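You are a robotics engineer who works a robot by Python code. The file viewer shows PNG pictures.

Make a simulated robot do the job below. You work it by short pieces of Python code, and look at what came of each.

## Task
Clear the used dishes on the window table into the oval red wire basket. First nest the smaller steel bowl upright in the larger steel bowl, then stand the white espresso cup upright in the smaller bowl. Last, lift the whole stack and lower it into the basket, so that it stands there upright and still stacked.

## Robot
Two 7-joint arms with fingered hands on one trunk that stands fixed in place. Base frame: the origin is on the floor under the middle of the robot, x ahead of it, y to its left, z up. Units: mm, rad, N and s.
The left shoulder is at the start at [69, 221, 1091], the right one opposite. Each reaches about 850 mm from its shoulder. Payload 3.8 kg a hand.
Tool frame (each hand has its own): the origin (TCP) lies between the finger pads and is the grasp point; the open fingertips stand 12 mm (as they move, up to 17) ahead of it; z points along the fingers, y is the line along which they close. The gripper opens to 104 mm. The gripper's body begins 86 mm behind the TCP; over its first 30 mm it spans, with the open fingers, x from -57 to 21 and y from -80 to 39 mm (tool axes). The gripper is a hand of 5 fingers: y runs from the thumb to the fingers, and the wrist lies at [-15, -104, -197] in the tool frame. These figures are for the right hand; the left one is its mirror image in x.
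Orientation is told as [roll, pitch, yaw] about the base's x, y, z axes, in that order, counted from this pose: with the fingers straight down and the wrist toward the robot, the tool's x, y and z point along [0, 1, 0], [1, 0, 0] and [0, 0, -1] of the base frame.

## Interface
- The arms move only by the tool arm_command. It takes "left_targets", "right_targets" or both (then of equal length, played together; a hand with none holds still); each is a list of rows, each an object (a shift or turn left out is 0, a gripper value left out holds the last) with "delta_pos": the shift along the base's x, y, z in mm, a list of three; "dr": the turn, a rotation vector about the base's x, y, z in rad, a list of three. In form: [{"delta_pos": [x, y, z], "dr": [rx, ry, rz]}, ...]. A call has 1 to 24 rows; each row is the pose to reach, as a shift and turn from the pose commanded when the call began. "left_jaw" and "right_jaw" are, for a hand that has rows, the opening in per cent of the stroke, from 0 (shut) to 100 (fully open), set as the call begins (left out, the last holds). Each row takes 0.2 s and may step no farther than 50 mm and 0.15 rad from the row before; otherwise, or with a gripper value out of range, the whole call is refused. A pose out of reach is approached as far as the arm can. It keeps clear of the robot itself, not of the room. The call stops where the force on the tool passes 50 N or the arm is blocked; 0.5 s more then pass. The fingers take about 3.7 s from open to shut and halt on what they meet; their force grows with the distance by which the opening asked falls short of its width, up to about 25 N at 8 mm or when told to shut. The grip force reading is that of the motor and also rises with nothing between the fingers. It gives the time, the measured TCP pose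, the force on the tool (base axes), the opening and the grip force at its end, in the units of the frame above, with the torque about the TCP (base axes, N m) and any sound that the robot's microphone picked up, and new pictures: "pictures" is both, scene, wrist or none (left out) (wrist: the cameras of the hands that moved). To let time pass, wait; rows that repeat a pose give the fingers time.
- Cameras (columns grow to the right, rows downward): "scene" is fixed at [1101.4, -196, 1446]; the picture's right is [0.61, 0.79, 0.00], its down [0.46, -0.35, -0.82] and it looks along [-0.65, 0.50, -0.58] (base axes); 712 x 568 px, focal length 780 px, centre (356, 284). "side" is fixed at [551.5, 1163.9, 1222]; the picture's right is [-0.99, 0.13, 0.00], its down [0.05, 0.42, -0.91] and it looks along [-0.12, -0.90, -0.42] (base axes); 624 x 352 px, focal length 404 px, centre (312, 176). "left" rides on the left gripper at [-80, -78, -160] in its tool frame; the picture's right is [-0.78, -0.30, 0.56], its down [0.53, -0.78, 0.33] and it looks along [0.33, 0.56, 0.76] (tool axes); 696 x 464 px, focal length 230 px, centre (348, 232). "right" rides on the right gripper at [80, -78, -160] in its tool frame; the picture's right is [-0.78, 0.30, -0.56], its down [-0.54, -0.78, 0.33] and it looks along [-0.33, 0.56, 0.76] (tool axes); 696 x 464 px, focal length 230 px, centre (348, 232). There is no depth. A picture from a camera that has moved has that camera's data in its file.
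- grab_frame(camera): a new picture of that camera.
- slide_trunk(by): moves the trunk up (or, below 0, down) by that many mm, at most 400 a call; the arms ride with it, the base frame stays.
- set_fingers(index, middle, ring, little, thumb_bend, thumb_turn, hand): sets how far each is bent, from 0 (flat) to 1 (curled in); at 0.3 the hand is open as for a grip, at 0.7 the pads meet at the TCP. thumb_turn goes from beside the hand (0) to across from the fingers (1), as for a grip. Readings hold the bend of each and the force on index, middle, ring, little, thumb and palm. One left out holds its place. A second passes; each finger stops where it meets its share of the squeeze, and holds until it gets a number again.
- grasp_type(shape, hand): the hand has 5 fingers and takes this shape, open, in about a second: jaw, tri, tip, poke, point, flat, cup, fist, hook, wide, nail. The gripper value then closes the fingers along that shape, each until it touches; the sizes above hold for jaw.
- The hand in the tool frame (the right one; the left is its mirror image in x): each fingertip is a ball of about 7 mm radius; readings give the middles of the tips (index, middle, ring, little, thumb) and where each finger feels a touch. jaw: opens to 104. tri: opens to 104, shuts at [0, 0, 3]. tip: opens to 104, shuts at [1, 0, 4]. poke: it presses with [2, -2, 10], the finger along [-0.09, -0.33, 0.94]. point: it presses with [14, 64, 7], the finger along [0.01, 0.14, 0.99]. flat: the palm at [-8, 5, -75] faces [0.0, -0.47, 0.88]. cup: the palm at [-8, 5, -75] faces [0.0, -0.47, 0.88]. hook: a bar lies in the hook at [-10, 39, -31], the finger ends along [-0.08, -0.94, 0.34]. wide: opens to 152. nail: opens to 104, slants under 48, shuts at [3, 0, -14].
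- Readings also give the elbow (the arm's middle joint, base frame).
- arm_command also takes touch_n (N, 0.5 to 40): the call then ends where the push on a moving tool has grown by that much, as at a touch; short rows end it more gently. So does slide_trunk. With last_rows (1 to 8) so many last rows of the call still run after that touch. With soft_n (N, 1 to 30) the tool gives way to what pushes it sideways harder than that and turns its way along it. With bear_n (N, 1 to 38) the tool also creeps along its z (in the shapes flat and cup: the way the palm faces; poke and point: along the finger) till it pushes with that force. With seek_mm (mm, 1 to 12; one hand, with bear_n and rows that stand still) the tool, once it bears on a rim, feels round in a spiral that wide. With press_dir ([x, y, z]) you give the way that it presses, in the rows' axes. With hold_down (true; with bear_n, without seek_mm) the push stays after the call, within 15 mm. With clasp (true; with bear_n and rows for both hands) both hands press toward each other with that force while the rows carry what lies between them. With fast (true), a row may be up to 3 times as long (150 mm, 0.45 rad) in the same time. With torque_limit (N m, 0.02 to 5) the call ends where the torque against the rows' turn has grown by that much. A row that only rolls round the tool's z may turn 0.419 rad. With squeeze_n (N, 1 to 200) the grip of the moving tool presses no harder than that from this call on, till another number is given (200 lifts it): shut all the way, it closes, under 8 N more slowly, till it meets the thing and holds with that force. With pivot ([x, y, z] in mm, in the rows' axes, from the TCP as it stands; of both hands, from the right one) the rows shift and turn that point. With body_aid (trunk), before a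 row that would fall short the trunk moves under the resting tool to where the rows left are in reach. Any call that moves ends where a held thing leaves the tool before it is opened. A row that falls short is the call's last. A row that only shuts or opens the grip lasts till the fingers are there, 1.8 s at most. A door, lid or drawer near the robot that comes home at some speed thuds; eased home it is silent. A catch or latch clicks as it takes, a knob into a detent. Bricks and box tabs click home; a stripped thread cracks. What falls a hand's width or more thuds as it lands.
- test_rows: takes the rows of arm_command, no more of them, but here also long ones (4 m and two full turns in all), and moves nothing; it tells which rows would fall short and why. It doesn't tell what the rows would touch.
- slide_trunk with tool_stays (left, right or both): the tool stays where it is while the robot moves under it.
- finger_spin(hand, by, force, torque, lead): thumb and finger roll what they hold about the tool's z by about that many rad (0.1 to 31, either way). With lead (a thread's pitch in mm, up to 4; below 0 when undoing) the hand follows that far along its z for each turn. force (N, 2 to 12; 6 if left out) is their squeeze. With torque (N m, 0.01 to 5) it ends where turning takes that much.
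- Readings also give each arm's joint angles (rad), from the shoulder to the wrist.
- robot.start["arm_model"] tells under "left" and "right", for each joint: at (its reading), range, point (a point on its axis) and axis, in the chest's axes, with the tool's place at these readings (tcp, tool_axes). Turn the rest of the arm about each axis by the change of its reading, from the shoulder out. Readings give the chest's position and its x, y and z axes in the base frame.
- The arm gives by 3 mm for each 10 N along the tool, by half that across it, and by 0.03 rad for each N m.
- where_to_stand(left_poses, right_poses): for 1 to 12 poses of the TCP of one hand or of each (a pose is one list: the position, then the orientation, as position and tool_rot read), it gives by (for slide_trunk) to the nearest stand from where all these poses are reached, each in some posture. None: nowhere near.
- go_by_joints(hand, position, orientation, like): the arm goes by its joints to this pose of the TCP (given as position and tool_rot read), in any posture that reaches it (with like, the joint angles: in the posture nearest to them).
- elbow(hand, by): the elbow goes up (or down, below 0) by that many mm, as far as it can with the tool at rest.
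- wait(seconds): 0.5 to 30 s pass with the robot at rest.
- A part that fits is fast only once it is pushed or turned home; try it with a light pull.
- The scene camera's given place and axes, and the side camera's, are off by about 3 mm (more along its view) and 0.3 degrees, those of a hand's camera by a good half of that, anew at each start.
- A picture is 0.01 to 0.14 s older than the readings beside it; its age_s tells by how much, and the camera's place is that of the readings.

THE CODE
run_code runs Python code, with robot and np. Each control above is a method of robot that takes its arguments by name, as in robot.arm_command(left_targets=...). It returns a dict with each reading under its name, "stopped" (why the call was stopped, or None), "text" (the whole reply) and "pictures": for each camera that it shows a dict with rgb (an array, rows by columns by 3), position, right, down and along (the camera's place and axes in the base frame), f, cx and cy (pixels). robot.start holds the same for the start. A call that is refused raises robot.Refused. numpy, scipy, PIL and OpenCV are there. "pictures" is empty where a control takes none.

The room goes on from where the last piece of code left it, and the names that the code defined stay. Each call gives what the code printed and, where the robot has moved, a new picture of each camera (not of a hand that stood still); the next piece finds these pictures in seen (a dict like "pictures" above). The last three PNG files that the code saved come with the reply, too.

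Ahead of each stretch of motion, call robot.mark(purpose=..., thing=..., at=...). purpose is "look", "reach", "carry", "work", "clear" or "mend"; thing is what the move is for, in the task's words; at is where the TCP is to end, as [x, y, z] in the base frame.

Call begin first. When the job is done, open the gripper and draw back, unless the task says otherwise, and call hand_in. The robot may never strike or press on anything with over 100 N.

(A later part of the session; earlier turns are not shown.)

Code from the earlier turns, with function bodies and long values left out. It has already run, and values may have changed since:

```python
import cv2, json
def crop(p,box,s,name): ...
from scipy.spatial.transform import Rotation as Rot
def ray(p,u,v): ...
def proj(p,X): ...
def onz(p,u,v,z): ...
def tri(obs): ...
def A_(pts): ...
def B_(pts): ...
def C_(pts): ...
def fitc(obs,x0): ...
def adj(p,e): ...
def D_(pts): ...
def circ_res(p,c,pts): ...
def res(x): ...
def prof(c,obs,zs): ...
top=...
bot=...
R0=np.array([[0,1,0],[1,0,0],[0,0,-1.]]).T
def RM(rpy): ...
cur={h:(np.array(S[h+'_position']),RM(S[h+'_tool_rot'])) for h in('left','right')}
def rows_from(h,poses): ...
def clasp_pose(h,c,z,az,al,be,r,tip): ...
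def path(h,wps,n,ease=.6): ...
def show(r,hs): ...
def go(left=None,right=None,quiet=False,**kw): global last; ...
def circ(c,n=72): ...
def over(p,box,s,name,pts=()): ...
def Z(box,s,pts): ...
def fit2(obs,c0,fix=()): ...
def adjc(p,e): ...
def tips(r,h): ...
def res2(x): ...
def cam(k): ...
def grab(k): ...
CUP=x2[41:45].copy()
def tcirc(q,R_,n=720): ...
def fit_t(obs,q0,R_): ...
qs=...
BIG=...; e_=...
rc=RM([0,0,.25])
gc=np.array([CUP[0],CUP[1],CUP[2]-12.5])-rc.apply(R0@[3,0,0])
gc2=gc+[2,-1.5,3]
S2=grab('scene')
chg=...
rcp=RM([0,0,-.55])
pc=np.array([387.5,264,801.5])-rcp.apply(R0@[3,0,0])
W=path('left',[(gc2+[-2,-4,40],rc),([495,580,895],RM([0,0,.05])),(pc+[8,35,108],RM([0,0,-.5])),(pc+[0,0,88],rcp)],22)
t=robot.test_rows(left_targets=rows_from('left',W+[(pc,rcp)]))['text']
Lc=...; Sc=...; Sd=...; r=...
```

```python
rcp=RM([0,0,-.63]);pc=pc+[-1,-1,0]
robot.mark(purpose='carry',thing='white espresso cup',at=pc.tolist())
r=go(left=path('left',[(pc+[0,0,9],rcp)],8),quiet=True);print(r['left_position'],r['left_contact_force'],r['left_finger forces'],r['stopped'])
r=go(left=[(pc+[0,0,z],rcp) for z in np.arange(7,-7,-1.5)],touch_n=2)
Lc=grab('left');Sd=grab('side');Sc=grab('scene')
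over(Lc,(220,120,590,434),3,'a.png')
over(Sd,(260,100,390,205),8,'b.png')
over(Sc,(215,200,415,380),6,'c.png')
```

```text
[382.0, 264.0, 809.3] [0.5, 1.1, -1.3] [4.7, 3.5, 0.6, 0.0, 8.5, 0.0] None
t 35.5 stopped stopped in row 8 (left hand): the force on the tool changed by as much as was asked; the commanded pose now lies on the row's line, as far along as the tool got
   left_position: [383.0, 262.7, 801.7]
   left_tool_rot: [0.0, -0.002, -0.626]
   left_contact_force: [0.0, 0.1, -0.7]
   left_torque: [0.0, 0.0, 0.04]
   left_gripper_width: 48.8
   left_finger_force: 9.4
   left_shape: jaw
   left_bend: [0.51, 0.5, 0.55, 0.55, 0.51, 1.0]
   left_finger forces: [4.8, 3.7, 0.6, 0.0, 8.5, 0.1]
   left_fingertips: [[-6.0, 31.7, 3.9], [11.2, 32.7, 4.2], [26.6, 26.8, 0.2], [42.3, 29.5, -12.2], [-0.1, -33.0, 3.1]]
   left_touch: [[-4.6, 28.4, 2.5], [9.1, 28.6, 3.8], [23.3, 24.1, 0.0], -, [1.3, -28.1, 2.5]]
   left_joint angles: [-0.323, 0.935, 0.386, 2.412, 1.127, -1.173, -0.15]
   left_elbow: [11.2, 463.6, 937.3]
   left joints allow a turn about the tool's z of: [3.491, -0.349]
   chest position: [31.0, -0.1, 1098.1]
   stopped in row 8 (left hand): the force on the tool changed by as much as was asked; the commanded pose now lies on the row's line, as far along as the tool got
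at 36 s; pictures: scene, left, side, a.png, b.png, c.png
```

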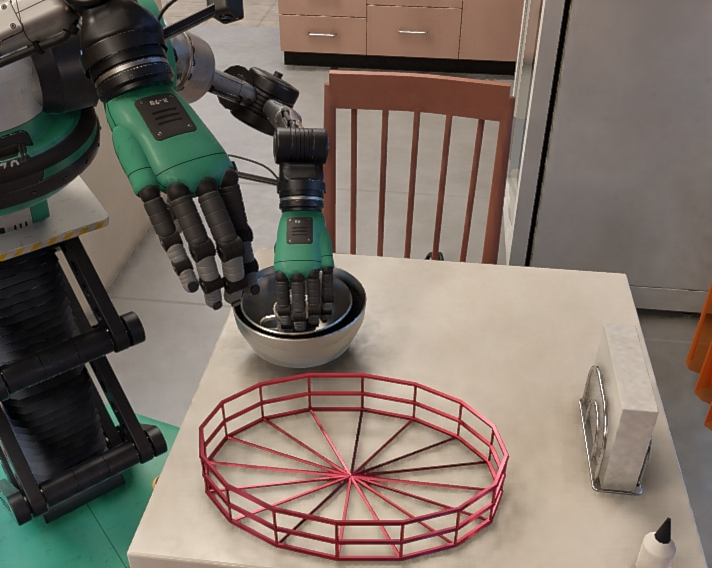

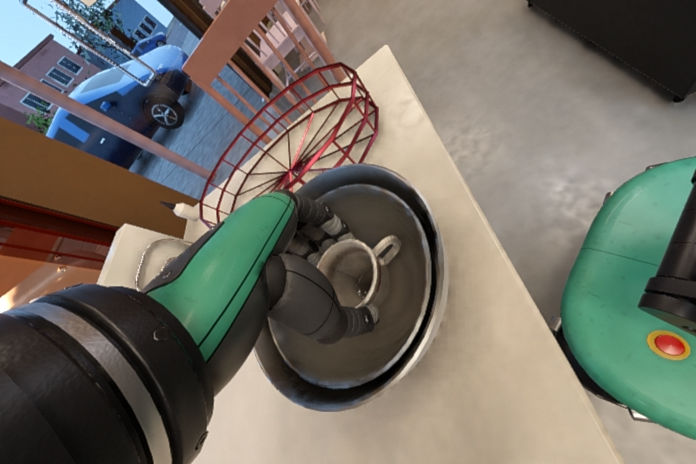

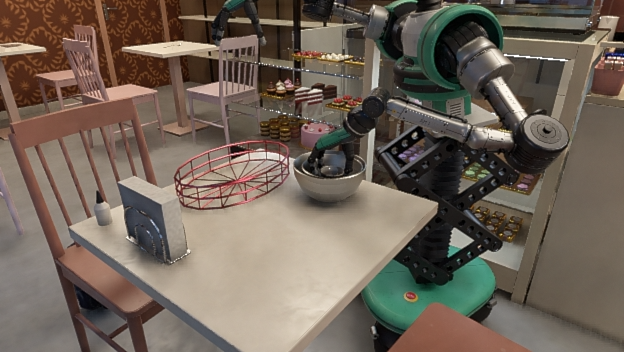

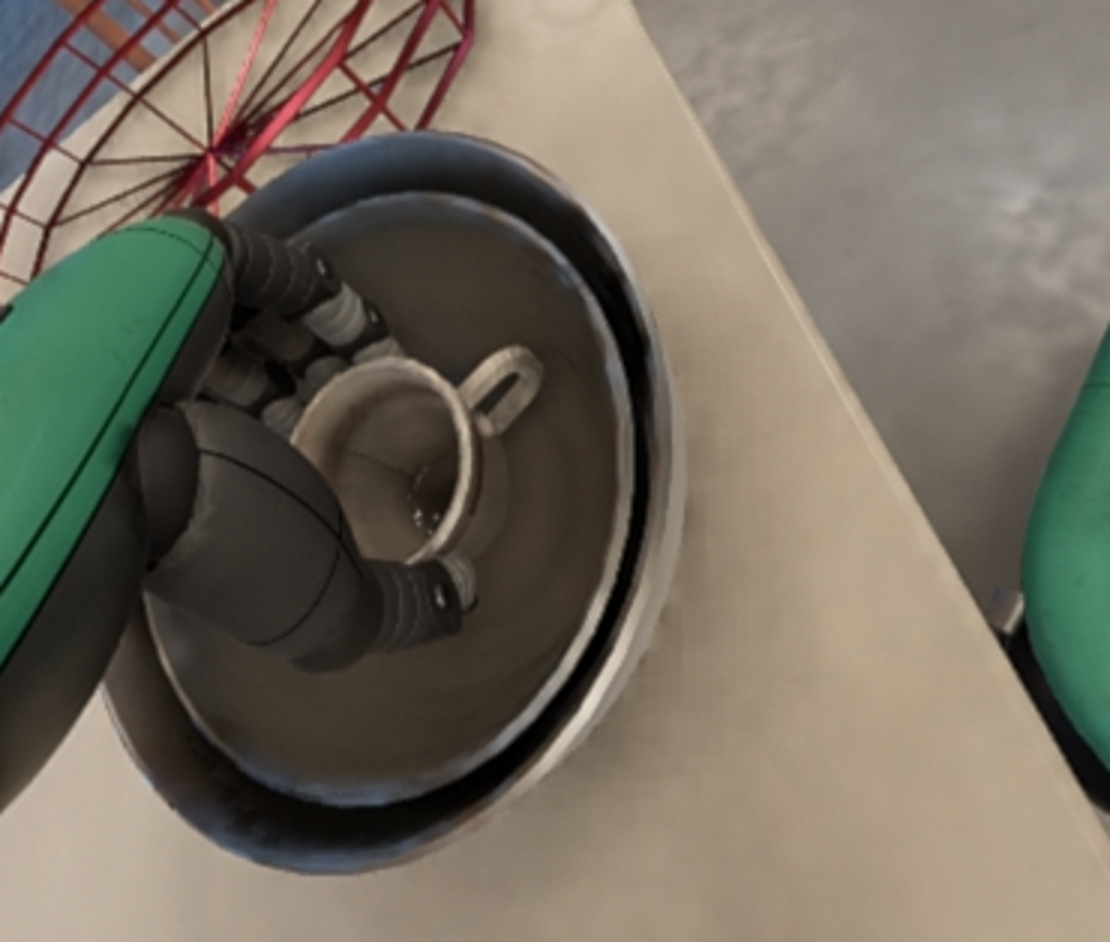

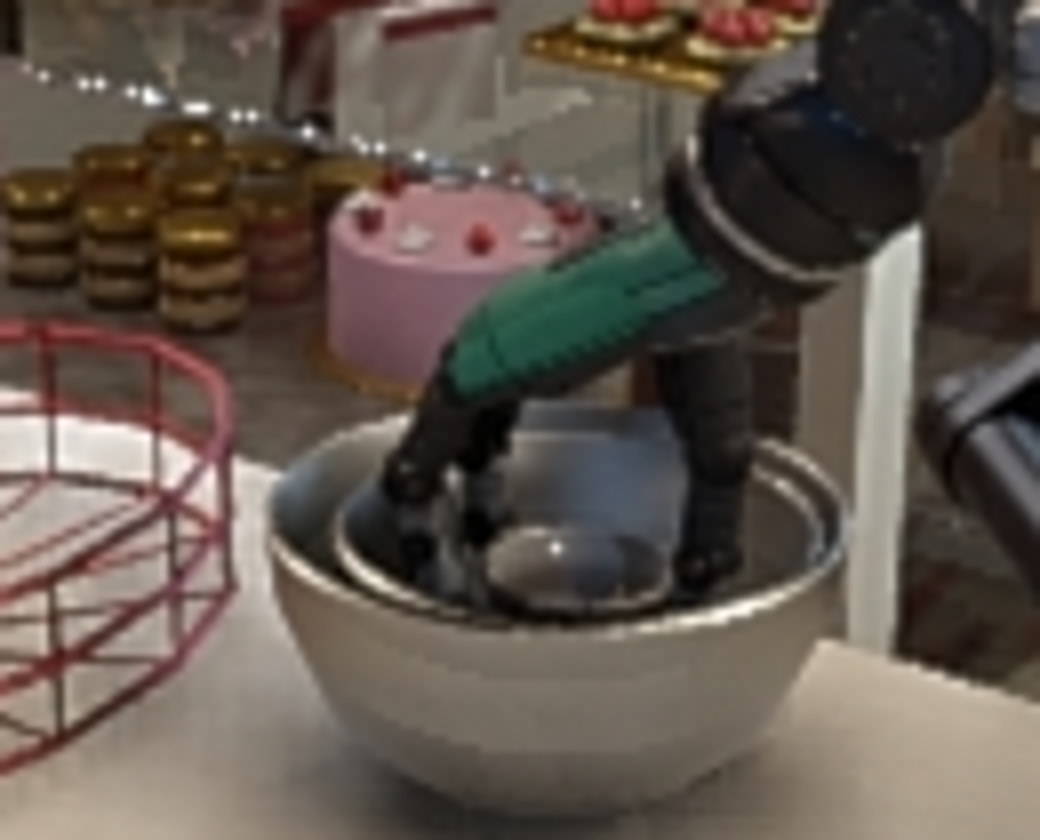

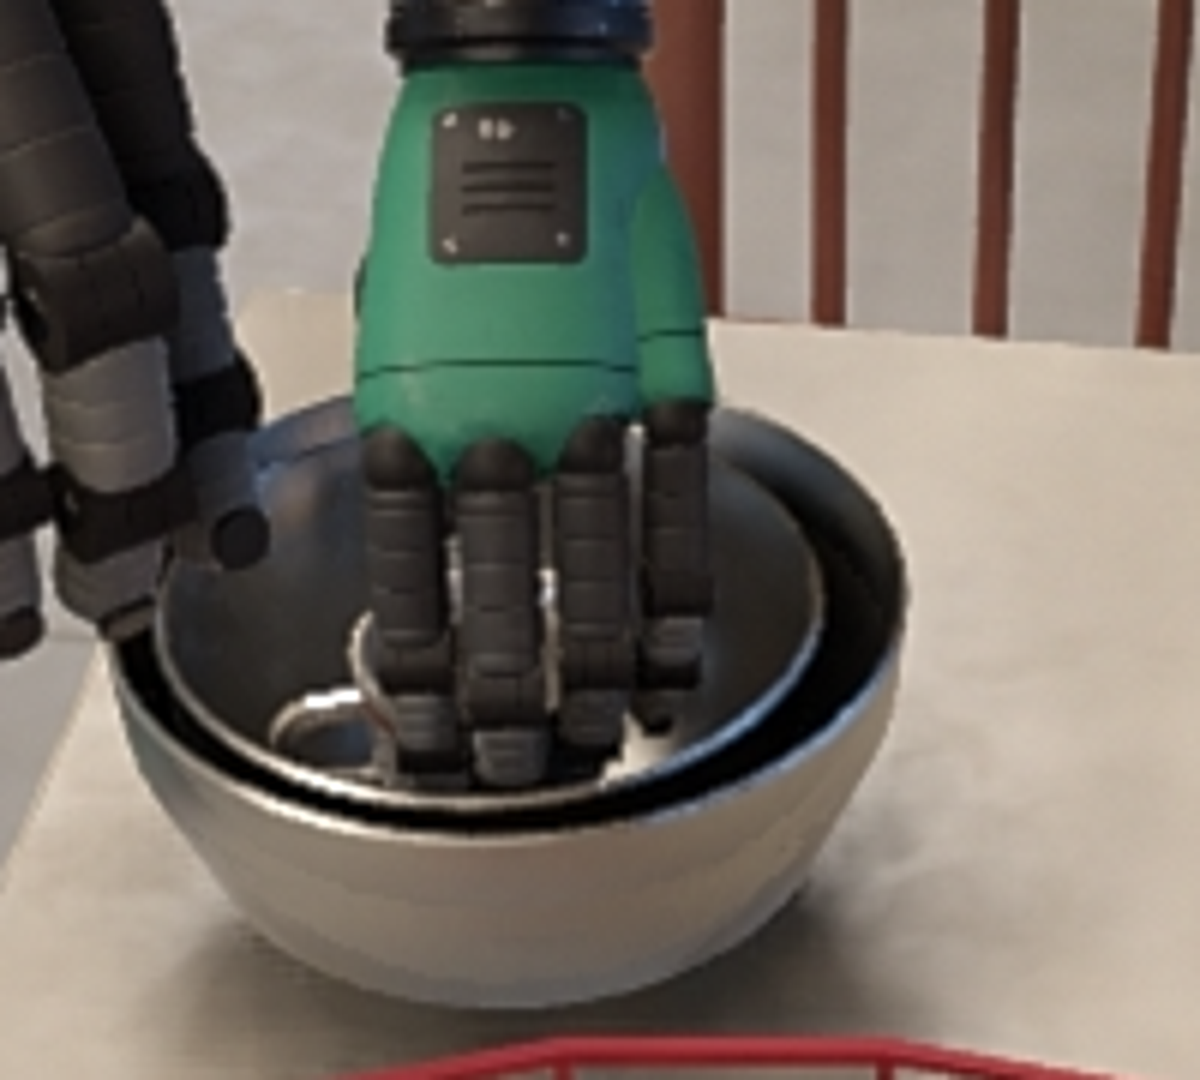

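```python
p0,r0=cur['left']
robot.mark(purpose='clear',thing='white espresso cup',at=(p0+[0,0,85]).tolist())
r=go(left=[(p0,r0)],left_jaw=68,squeeze_n=200,quiet=True);print(r['left_gripper_width'],r['left_finger forces'],r['left_fingertips'])
if max(r['left_finger forces'])<.6:
    r=go(left=path('left',[(p0+[0,0,40],r0),(p0+[8,10,85],r0)],8))
Lc=grab('left');Sd=grab('side');Sc=grab('scene')
over(Lc,(280,170,520,410),4,'a.png')
over(Sd,(260,100,390,205),8,'b.png')
over(Sc,(215,200,415,380),6,'c.png')
```

```text
72.0 [0.1, 0.0, 0.0, 0.0, 0.0, 0.0] [[-5.7, 42.2, 4.2], [10.5, 42.4, 4.1], [27.7, 43.8, -0.5], [42.2, 43.2, -13.4], [-0.3, -43.7, 2.9]]
t 38.7 stopped None
   left_position: [390.2, 271.7, 885.9]
   left_tool_rot: [0.0, -0.002, -0.626]
   left_contact_force: [0.0, 1.0, -0.9]
   left_torque: [0.04, 0.01, 0.01]
   left_gripper_width: 72.7
   left_finger_force: 0.0
   left_shape: jaw
   left_bend: [0.43, 0.43, 0.43, 0.43, 0.42, 0.99]
   left_finger forces: [0.0, 0.0, 0.0, 0.0, 0.0, 0.0]
   left_fingertips: [[-5.7, 42.2, 4.2], [10.5, 42.4, 4.1], [27.7, 43.8, -0.5], [42.7, 44.5, -12.8], [-0.3, -43.7, 2.9]]
   left_joint angles: [-0.173, 1.04, 0.536, 2.426, 1.347, -1.349, -0.065]
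   left_elbow: [42.2, 480.2, 957.0]
   left joints allow a turn about the tool's z of: [3.316, -0.175]
   chest position: [31.0, -0.1, 1098.2]
at 39 s; pictures: scene, left, side, a.png, b.png, c.png
```

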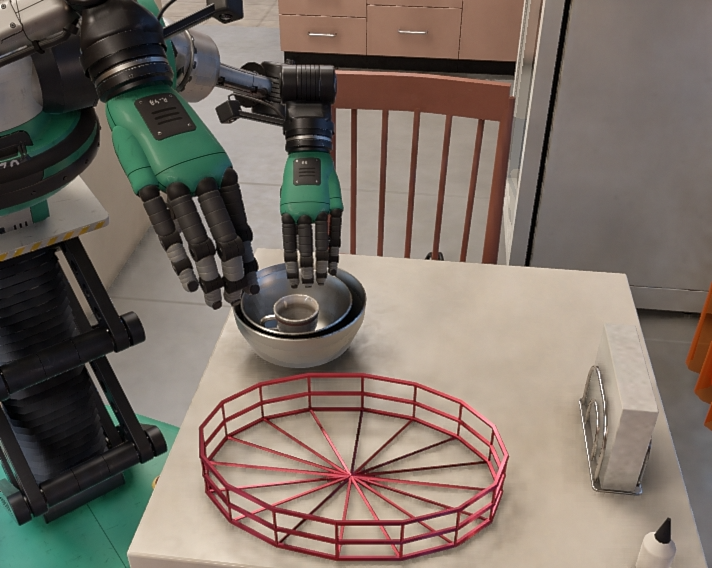

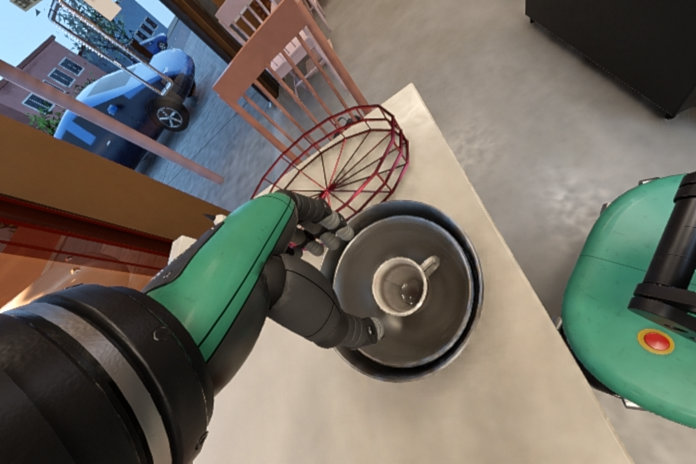

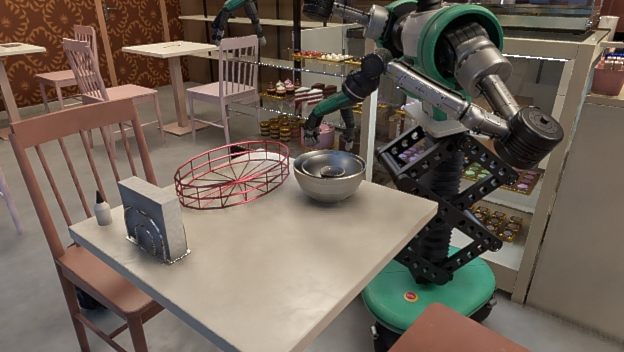

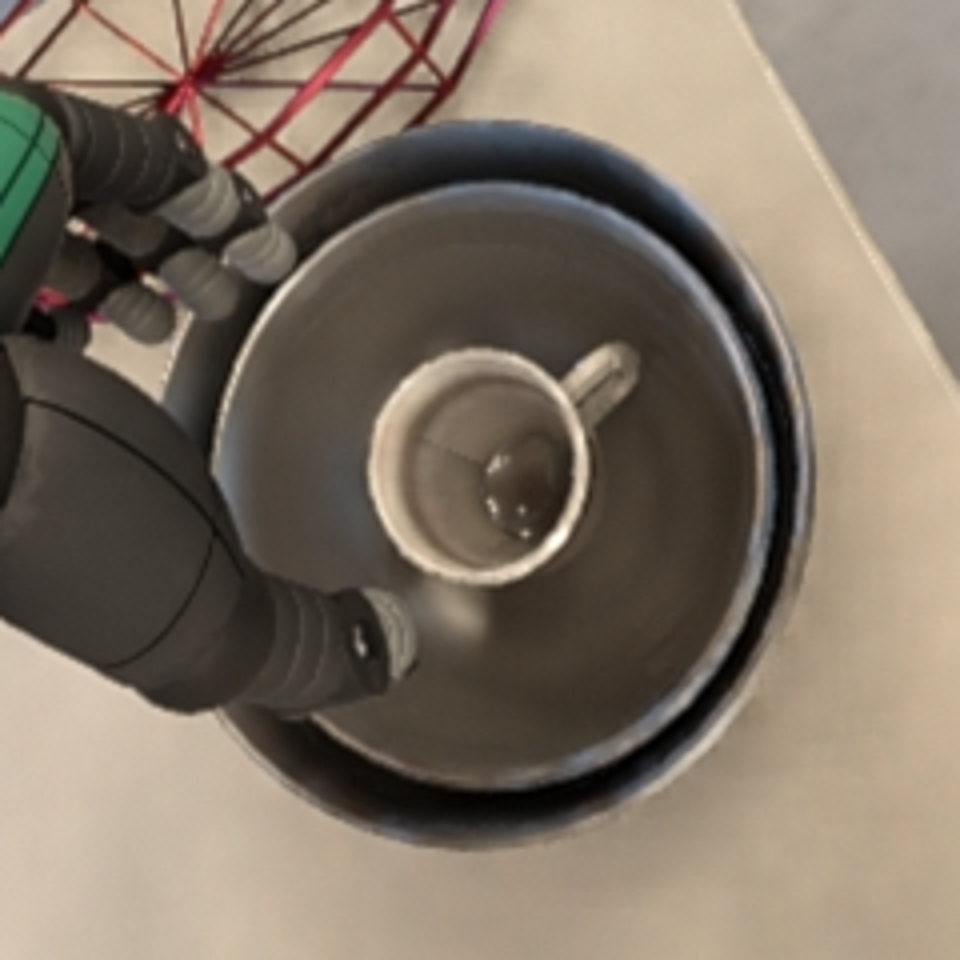

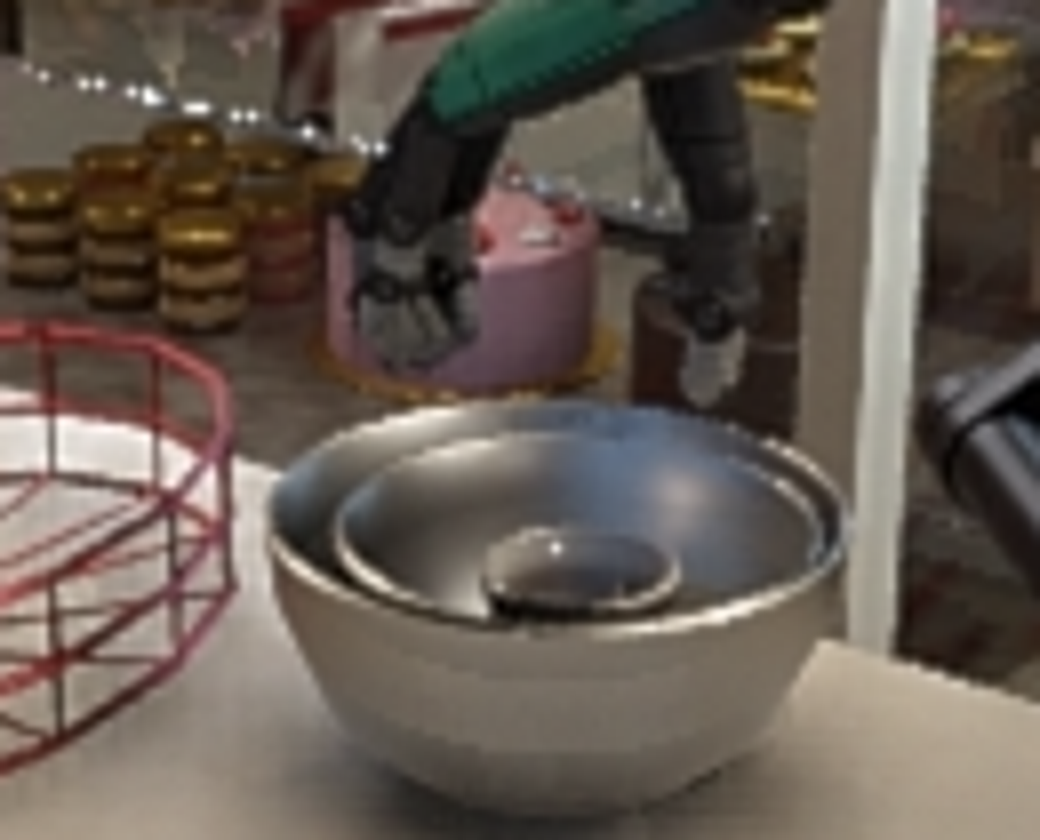

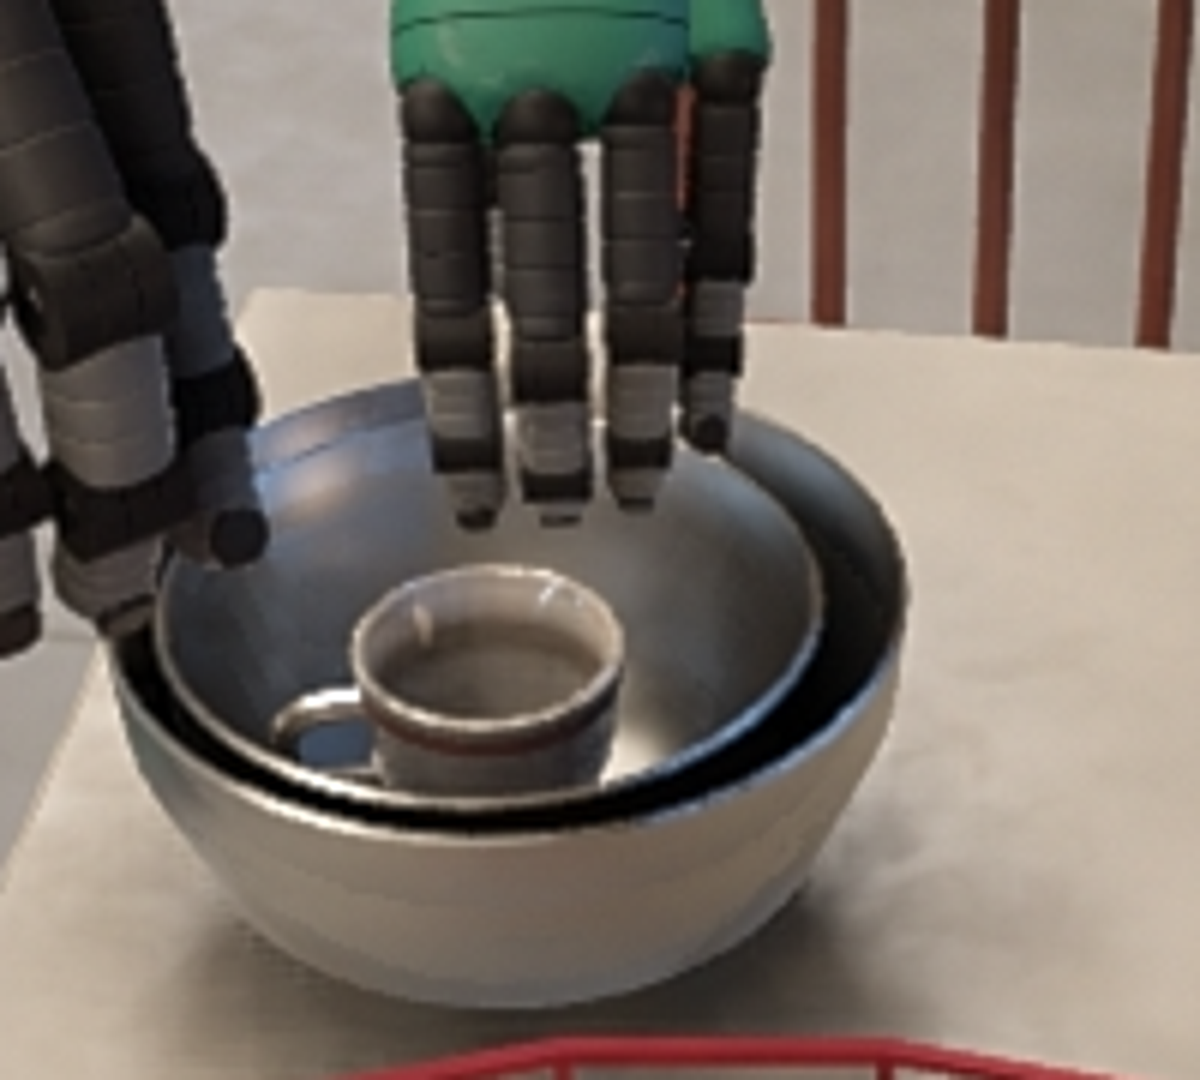

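```python
ob=[(Lc,Z((280,170),4,[(330,165),(490,119),(650,170),(770,305),(816,480),(480,850),(330,815),(230,725),(170,370)])),(Sc,Z((215,200),6,[(480,367),(910,600),(490,847),(250,795),(780,772),(760,412),(330,395)])),(Sd,Z((260,100),8,[(265,520),(560,399),(846,520),(600,640),(400,617)]))]
print(fit2(ob,BIG,(3,)))
for o in ob: print(fit2([o],[394,264,831.5,89.1],(2,3))[0])
qs,e_=fit_t([(Lc,Z((280,170),4,[(330,235),(490,179),(640,222),(740,335),(778,480),(720,675),(500,792),(350,752),(212,460),(250,325)])),(Sd,Z((260,100),8,[(333,530),(420,452),(540,430),(400,600),(825,535)])),(Sc,Z((215,200),6,[(154,630),(250,757),(470,813),(680,772),(826,610),(380,420),(760,480)]))],qs,74.);print(qs,np.degrees(qs[3:]),e_)
robot.mark(purpose='reach',thing='stack of bowls and cup',at=[394,175,905])
r=robot.grasp_type(shape='cup',hand='right');last=r;show(r,['right'])
```

```text
(array([394.37, 267.18, 831.45,  89.12]), array([ 0.2,  0.7, -0.5, -1. ,  0.3,  0.2,  0.5, -0.5, -0.1,  0.5, -0.7,  0.9,  0.5, -0.2, -0.2,  0.7, -0.3,  0.6, -0.3,  0.5,  0.1]))
[394.44 267.32 831.5   89.1 ]
[393.96 266.17 831.5   89.1 ]
[394.42 267.39 831.5   89.1 ]
[386.84 265.98 826.72   0.02   0.  ] [1.15 0.07] [ 1.9  1.3  0.7 -0.   0.7  2.1  1.7  1.7  1.1  2.2  0.5  0.5  0.8  1.3  0.5  1.   1.   1.9  2.3  1.   0.2 -0.6]
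t 39.6 stopped None
   right_position: [597.5, 46.0, 1093.0]
   right_tool_rot: [0.001, 0.002, 0.0]
   right_contact_force: [-0.1, 0.2, 0.6]
   right_torque: [0.01, -0.02, 0.0]
   right_gripper_width: 56.5
   right_finger_force: 0.0
   right_shape: cup
   right_bend: [0.0, 0.0, 0.01, 0.0, 0.35, 0.31]
   right_finger forces: [0.0, 0.0, 0.1, 0.0, 0.0, 0.0]
   right_fingertips: [[18.9, 97.0, -25.2], [-8.7, 107.5, -20.6], [-36.1, 95.8, -21.4], [-61.2, 72.8, -34.1], [56.6, 35.8, -33.4]]
   right_joint angles: [2.049, 0.171, -1.328, 1.288, -1.976, 1.625, -2.082]
   right_elbow: [349.6, -241.5, 1177.3]
   chest position: [31.0, -0.1, 1098.2]
at 40 s; pictures: scene, right, side
```

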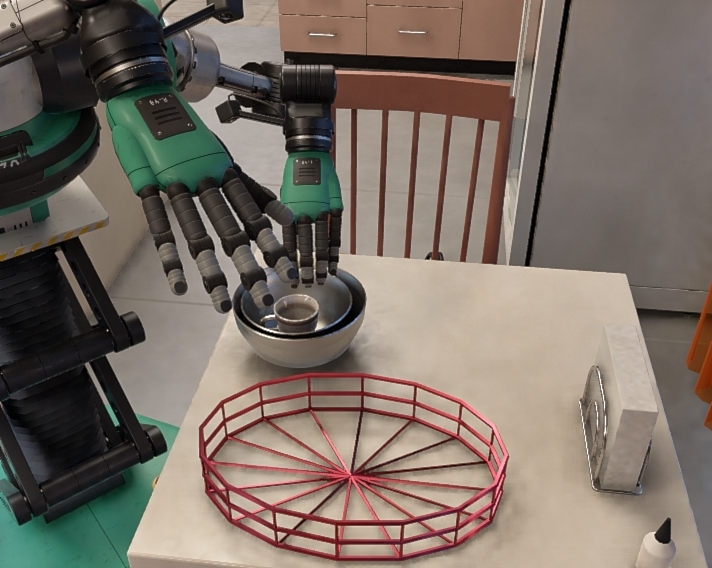

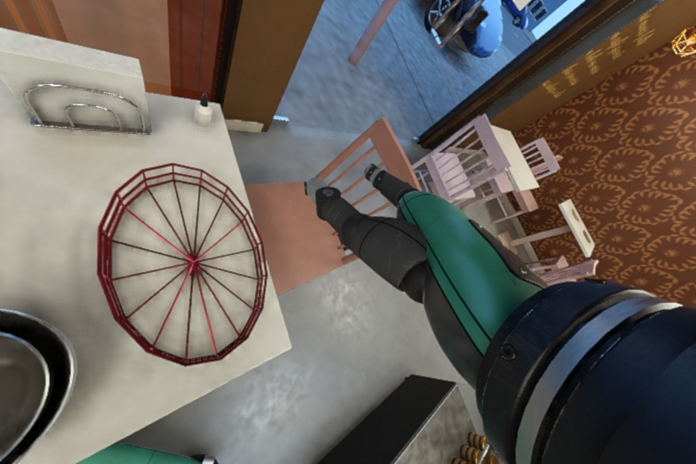

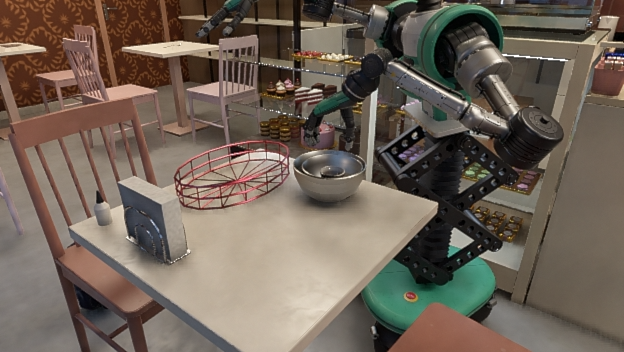

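```python
BIG=np.array([394.3,267.1,831.5,89.1])
Sc=grab('scene')
def ony(p,u,v,y):
    o,d=ray(p,u,v);return o+d*(y-o[1])/d[1]
print('middle finger',ony(Sc,212,190,37.3),ony(Sc,263,296,37.3))
Bt=np.array([onz(Sc,180+a/4,350+b/4,752.5) for a,b in bot]);print(Bt.mean(0),onz(Sc,351,476.5,753.7))
for z in (805,810,815): print(z,np.mean([onz(Sc,180+a/4,350+b/4,z) for a,b in top],0))
TT=np.array(r['right_fingertips']);TM=[-4,107.5,-20.6]
Rz=lambda z:np.interp(z,[773.5,785.5,797.5,809.5,821.5,831.5],[72,76.5,81.4,84.6,87.5,89.1])
def cpose(h,c,z,az,r,al=74,be=8,fw=4):
    az,al,be,fw=np.radians([az,al,be,fw])
    a=az-fw if h=='left' else az-np.pi+fw
    n=np.array([np.cos(a),np.sin(a),0])
    Rr=Rot.from_rotvec(-be*n*(1 if h=='left' else -1))*RM([0,al,a])
    m=np.array([-1,1,1] if h=='left' else [1,1,1])
    return np.array([c[0],c[1],z])+n*r-Rr.as_matrix()@R0@(TM*m),Rr
def tipsat(h,pose): return pose[0]+(TT*([-1,1,1] if h=='left' else [1,1,1]))@(pose[1].as_matrix()@R0).T
for be in (0,8,15):
    X=tipsat('right',cpose('right',BIG,799,90,88.5,be=be));print(be,X[:,2],np.linalg.norm(X[:,:2]-BIG[:2],axis=1)-Rz(X[:,2])-6.5)
BK=np.array([625.5,175.5])
for az1,az2 in ((110,90),(100,85),(90,90),(95,95),(80,80)):
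  for be in (0,8,15):
    T={h:rows_from(h,[cpose(h,c,z,az,rr,be=be) for c,z,az,rr in[(BIG,870,az1,120),(BIG,799,az1,100),(BIG,799,az1,82),(BIG,885,az1,82),(BK,885,az2,82),(BK,804,az2,82),(BK,806,az2,100),(BK,920,az2,125)]]) for h in('left','right')}
    t=robot.test_rows(left_targets=T['left'],right_targets=T['right'])['text']
    print(az1,az2,be,[l for l in t.split('\n') if 'fingertips' not in l])
```

```text
middle finger [ 634.88   37.3  1171.11] [ 697.91   37.3  1110.68]
[624.24 175.79 752.5 ] [625.2  174.64 753.7 ]
805 [620.67 177.96 805.  ]
810 [624.44 175.06 810.  ]
815 [628.21 172.16 815.  ]
0 [810.36 799.   810.47 836.08 871.45] [ 1.59  0.32  0.5  12.66  5.59]
8 [813.44 798.35 805.89 827.76 879.18] [ 0.41  0.5   2.16 15.76 -0.41]
15 [815.9  797.78 801.77 820.01 884.67] [-0.6   0.64  3.47 18.85 -5.32]
110 90 0 ['every row is in reach']
110 90 8 ['every row is in reach']
110 90 15 ['every row is in reach']
100 85 0 ['every row is in reach']
100 85 8 ['every row is in reach']
100 85 15 ['every row is in reach']
90 90 0 ['every row is in reach']
90 90 8 ['every row is in reach']
90 90 15 ['every row is in reach']
95 95 0 ['every row is in reach']
95 95 8 ['every row is in reach']
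95 95 15 ['every row is in reach']
80 80 0 ['left hand would fall short: row 8 (row 8: the arm is stretched; short by 68.0 mm and 0.0 rad; the last pose is in reach with the trunk moved by -100.0 mm; with body_aid the robot looks for a place from which the rows are in reach)']
80 80 8 ['every row is in reach']
80 80 15 ['every row is in reach']
at 40 s; pictures: scene, side
```

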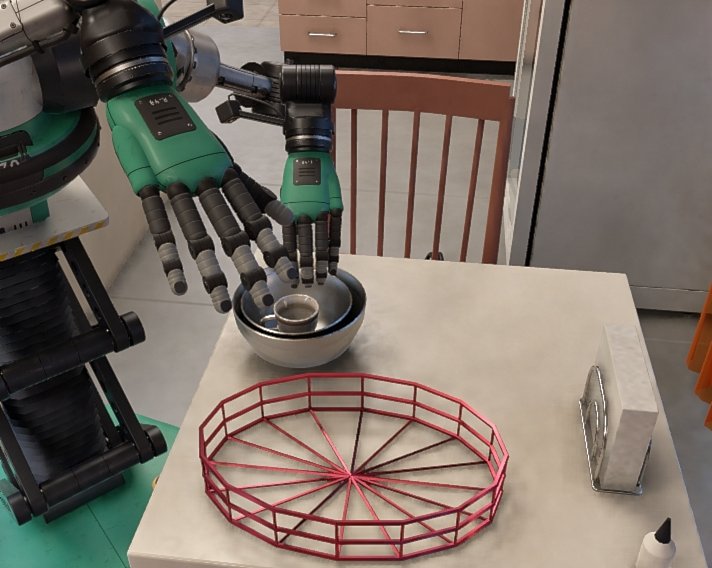

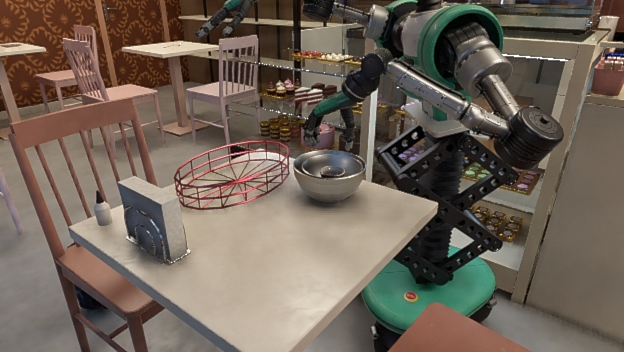

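```python
robot.mark(purpose='reach',thing='stack of bowls and cup',at=[394,310,900])
r=robot.grasp_type(shape='cup',hand='left');last=r;print(r['left_fingertips'],r['left_position'])
def tool2b(r,h,X): return np.array(r[h+'_position'])+np.array(X,float)@(RM(r[h+'_tool_rot']).as_matrix()@R0).T
def lines(h):
    t=np.array(r[h+'_fingertips'][1]);o=[tips(r,h)]
    for ph in (50,62):
        o.append(tool2b(r,h,[t-s*np.array([0,np.sin(np.radians(ph)),np.cos(np.radians(ph))]) for s in((46,96) if ph==50 else np.arange(0,97,8))]))
    return o
Sc=grab('scene');Sd=grab('side');Lc=grab('left')
over(Sc,(130,130,350,330),5,'a.png',lines('right'))
over(Sd,(270,60,390,160),9,'b.png',lines('left'))
over(Sd,(180,0,280,60),10,'c.png',lines('right'))
```

```text
[[-18.9, 96.8, -25.6], [8.9, 106.9, -20.1], [37.4, 94.6, -22.2], [61.7, 74.3, -35.6], [-55.8, 38.3, -33.3]] [390.2, 271.4, 885.8]
at 41 s; pictures: scene, right, left, side, a.png, b.png, c.png
```

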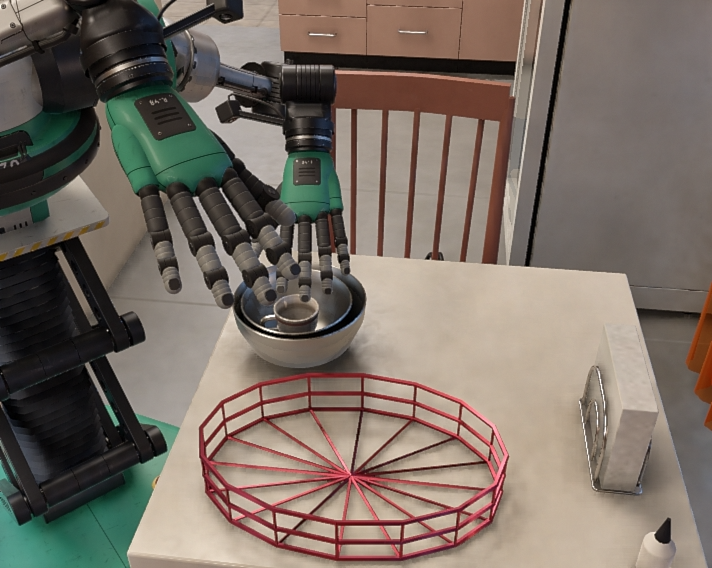

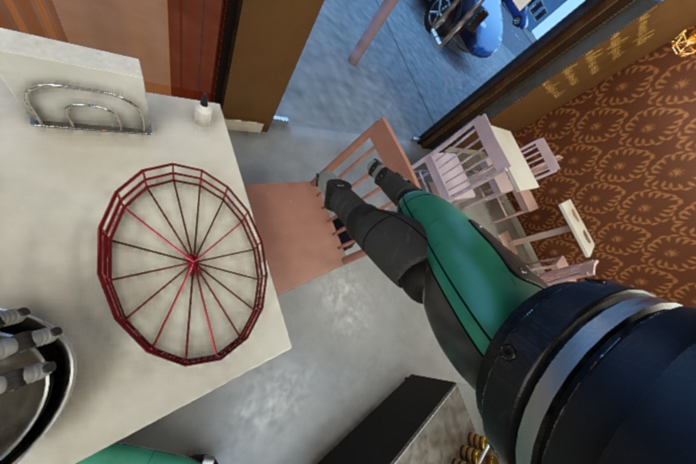

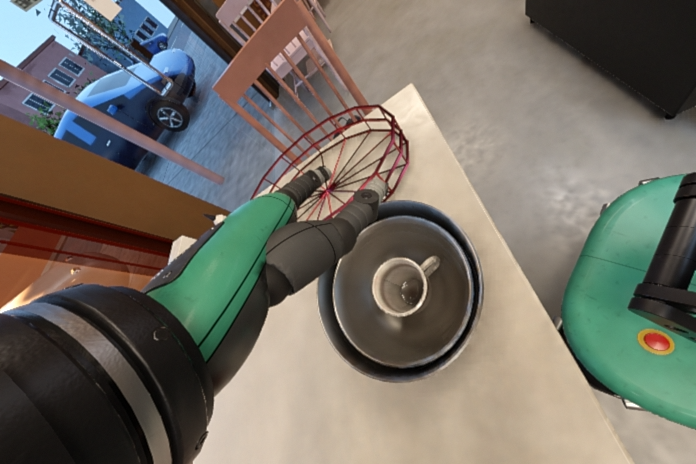

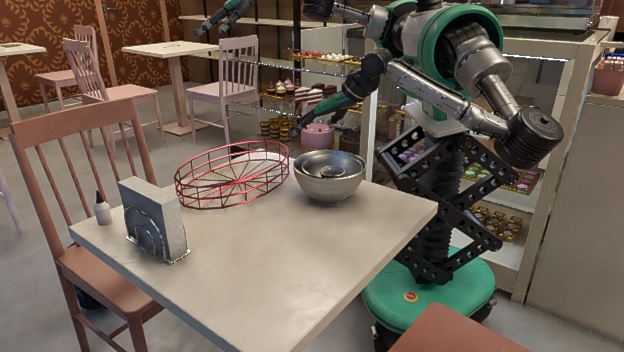

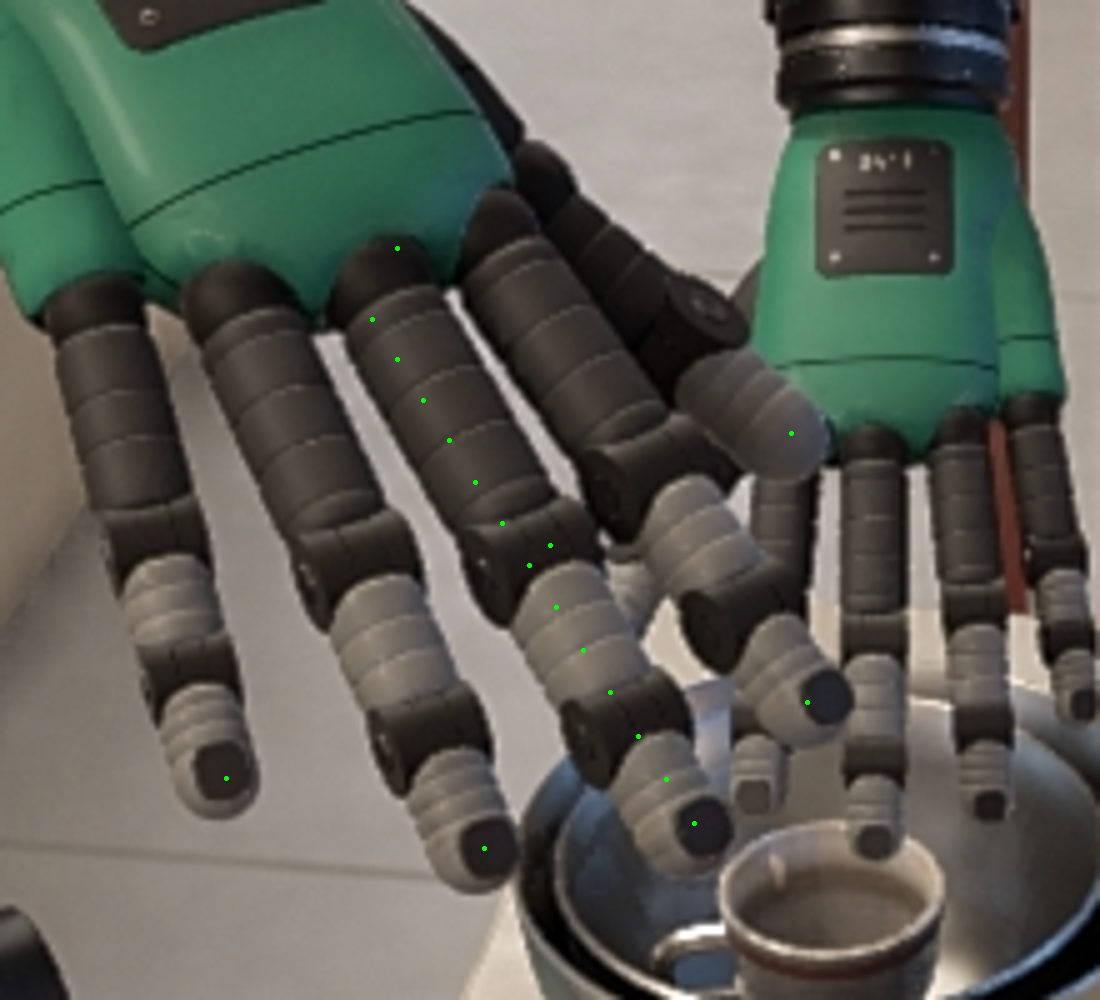

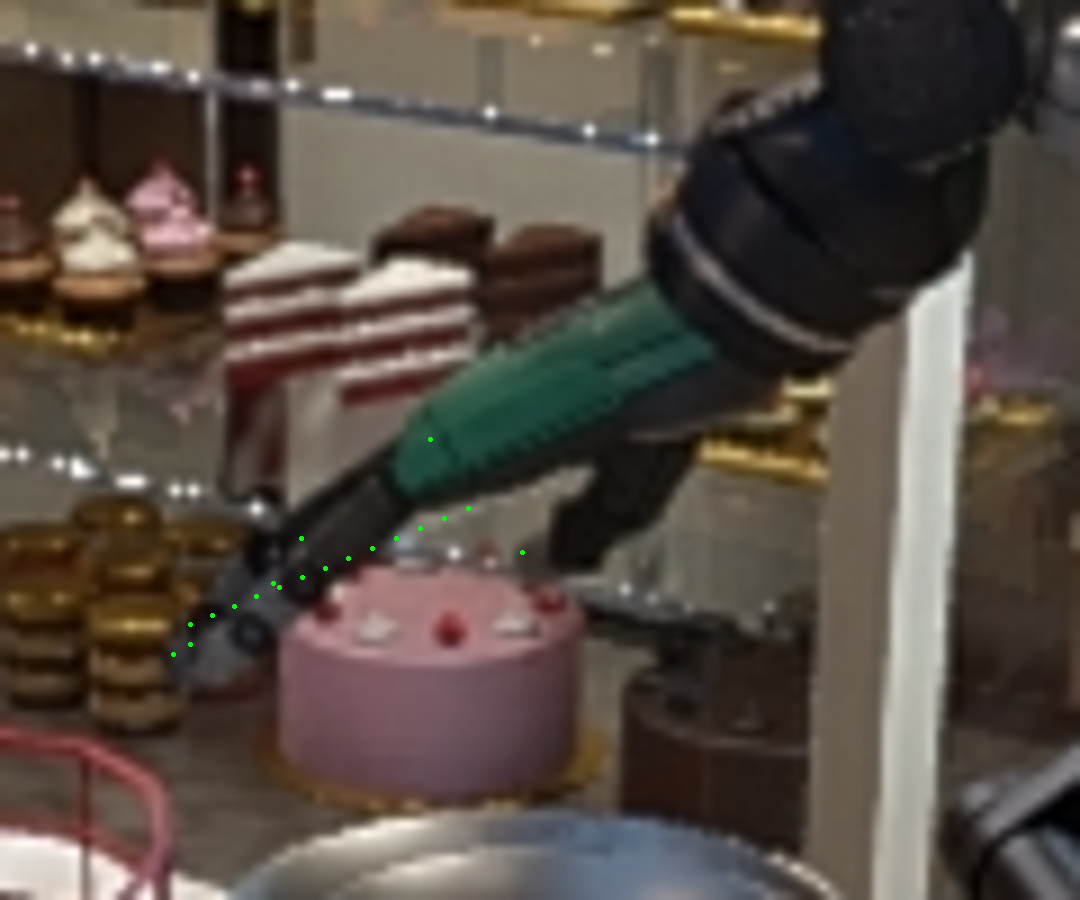

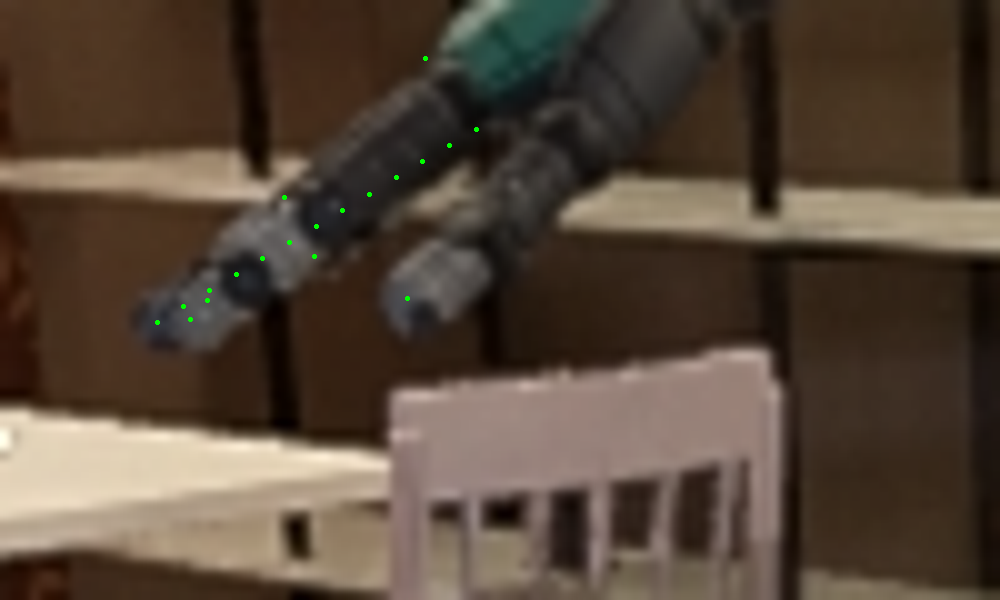

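```python
gf=robot.grab_frame(camera='side');print([k for k in gf.keys()][:8])
rr_=gf if 'right_fingertips' in gf else r
print(rr_.get('right_fingertips'),rr_.get('left_fingertips'))
print(robot.test_rows(right_targets=[{'delta_pos':[0,0,0]}])['text'],cur['right'][0])
if 'right_fingertips' in rr_: TT=np.array(rr_['right_fingertips'])
for x0_ in (-4,-7):
  TM=np.array([x0_,TT[1,1],TT[1,2]])
  for al in (70,74):
    X=tipsat('right',cpose('right',BIG,798,90,88,al=al,be=3));print(x0_,al,X[:,2],np.linalg.norm(X[:,:2]-BIG[:2],axis=1)-Rz(X[:,2])-6.5)
```

```text
['stopped', 'text', 'taken', 'pictures']
[[18.4, 98.2, -28.3], [-9.4, 110.2, -25.2], [-37.9, 100.5, -27.9], [-63.5, 74.5, -36.4], [53.9, 41.3, -35.5]] [[-18.9, 96.8, -25.6], [8.9, 106.9, -20.1], [37.4, 94.6, -22.2], [61.7, 74.3, -35.6], [-55.8, 38.3, -33.3]]
every row is in reach
right fingertips at the last pose, as now bent (base frame): [[696.0, 64.0, 1121.0], [707.0, 36.0, 1117.0], [698.0, 7.0, 1121.0], [672.0, -19.0, 1130.0], [638.0, 99.0, 1128.0]] [ 597.4   46.1 1092.9]
-4 70 [811.49 797.72 806.25 832.21 869.2 ] [-2.1   0.21  3.52 10.31 -3.75]
-4 74 [811.54 797.72 806.28 832.24 870.01] [-1.27  0.21  4.16 12.45  0.13]
-7 70 [811.65 797.87 806.41 832.37 869.36] [-1.36  0.03  2.42  8.6  -1.95]
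-7 74 [811.7  797.87 806.44 832.4  870.16] [-0.54  0.03  3.07 10.78  1.86]
at 41 s; pictures: scene, side
```

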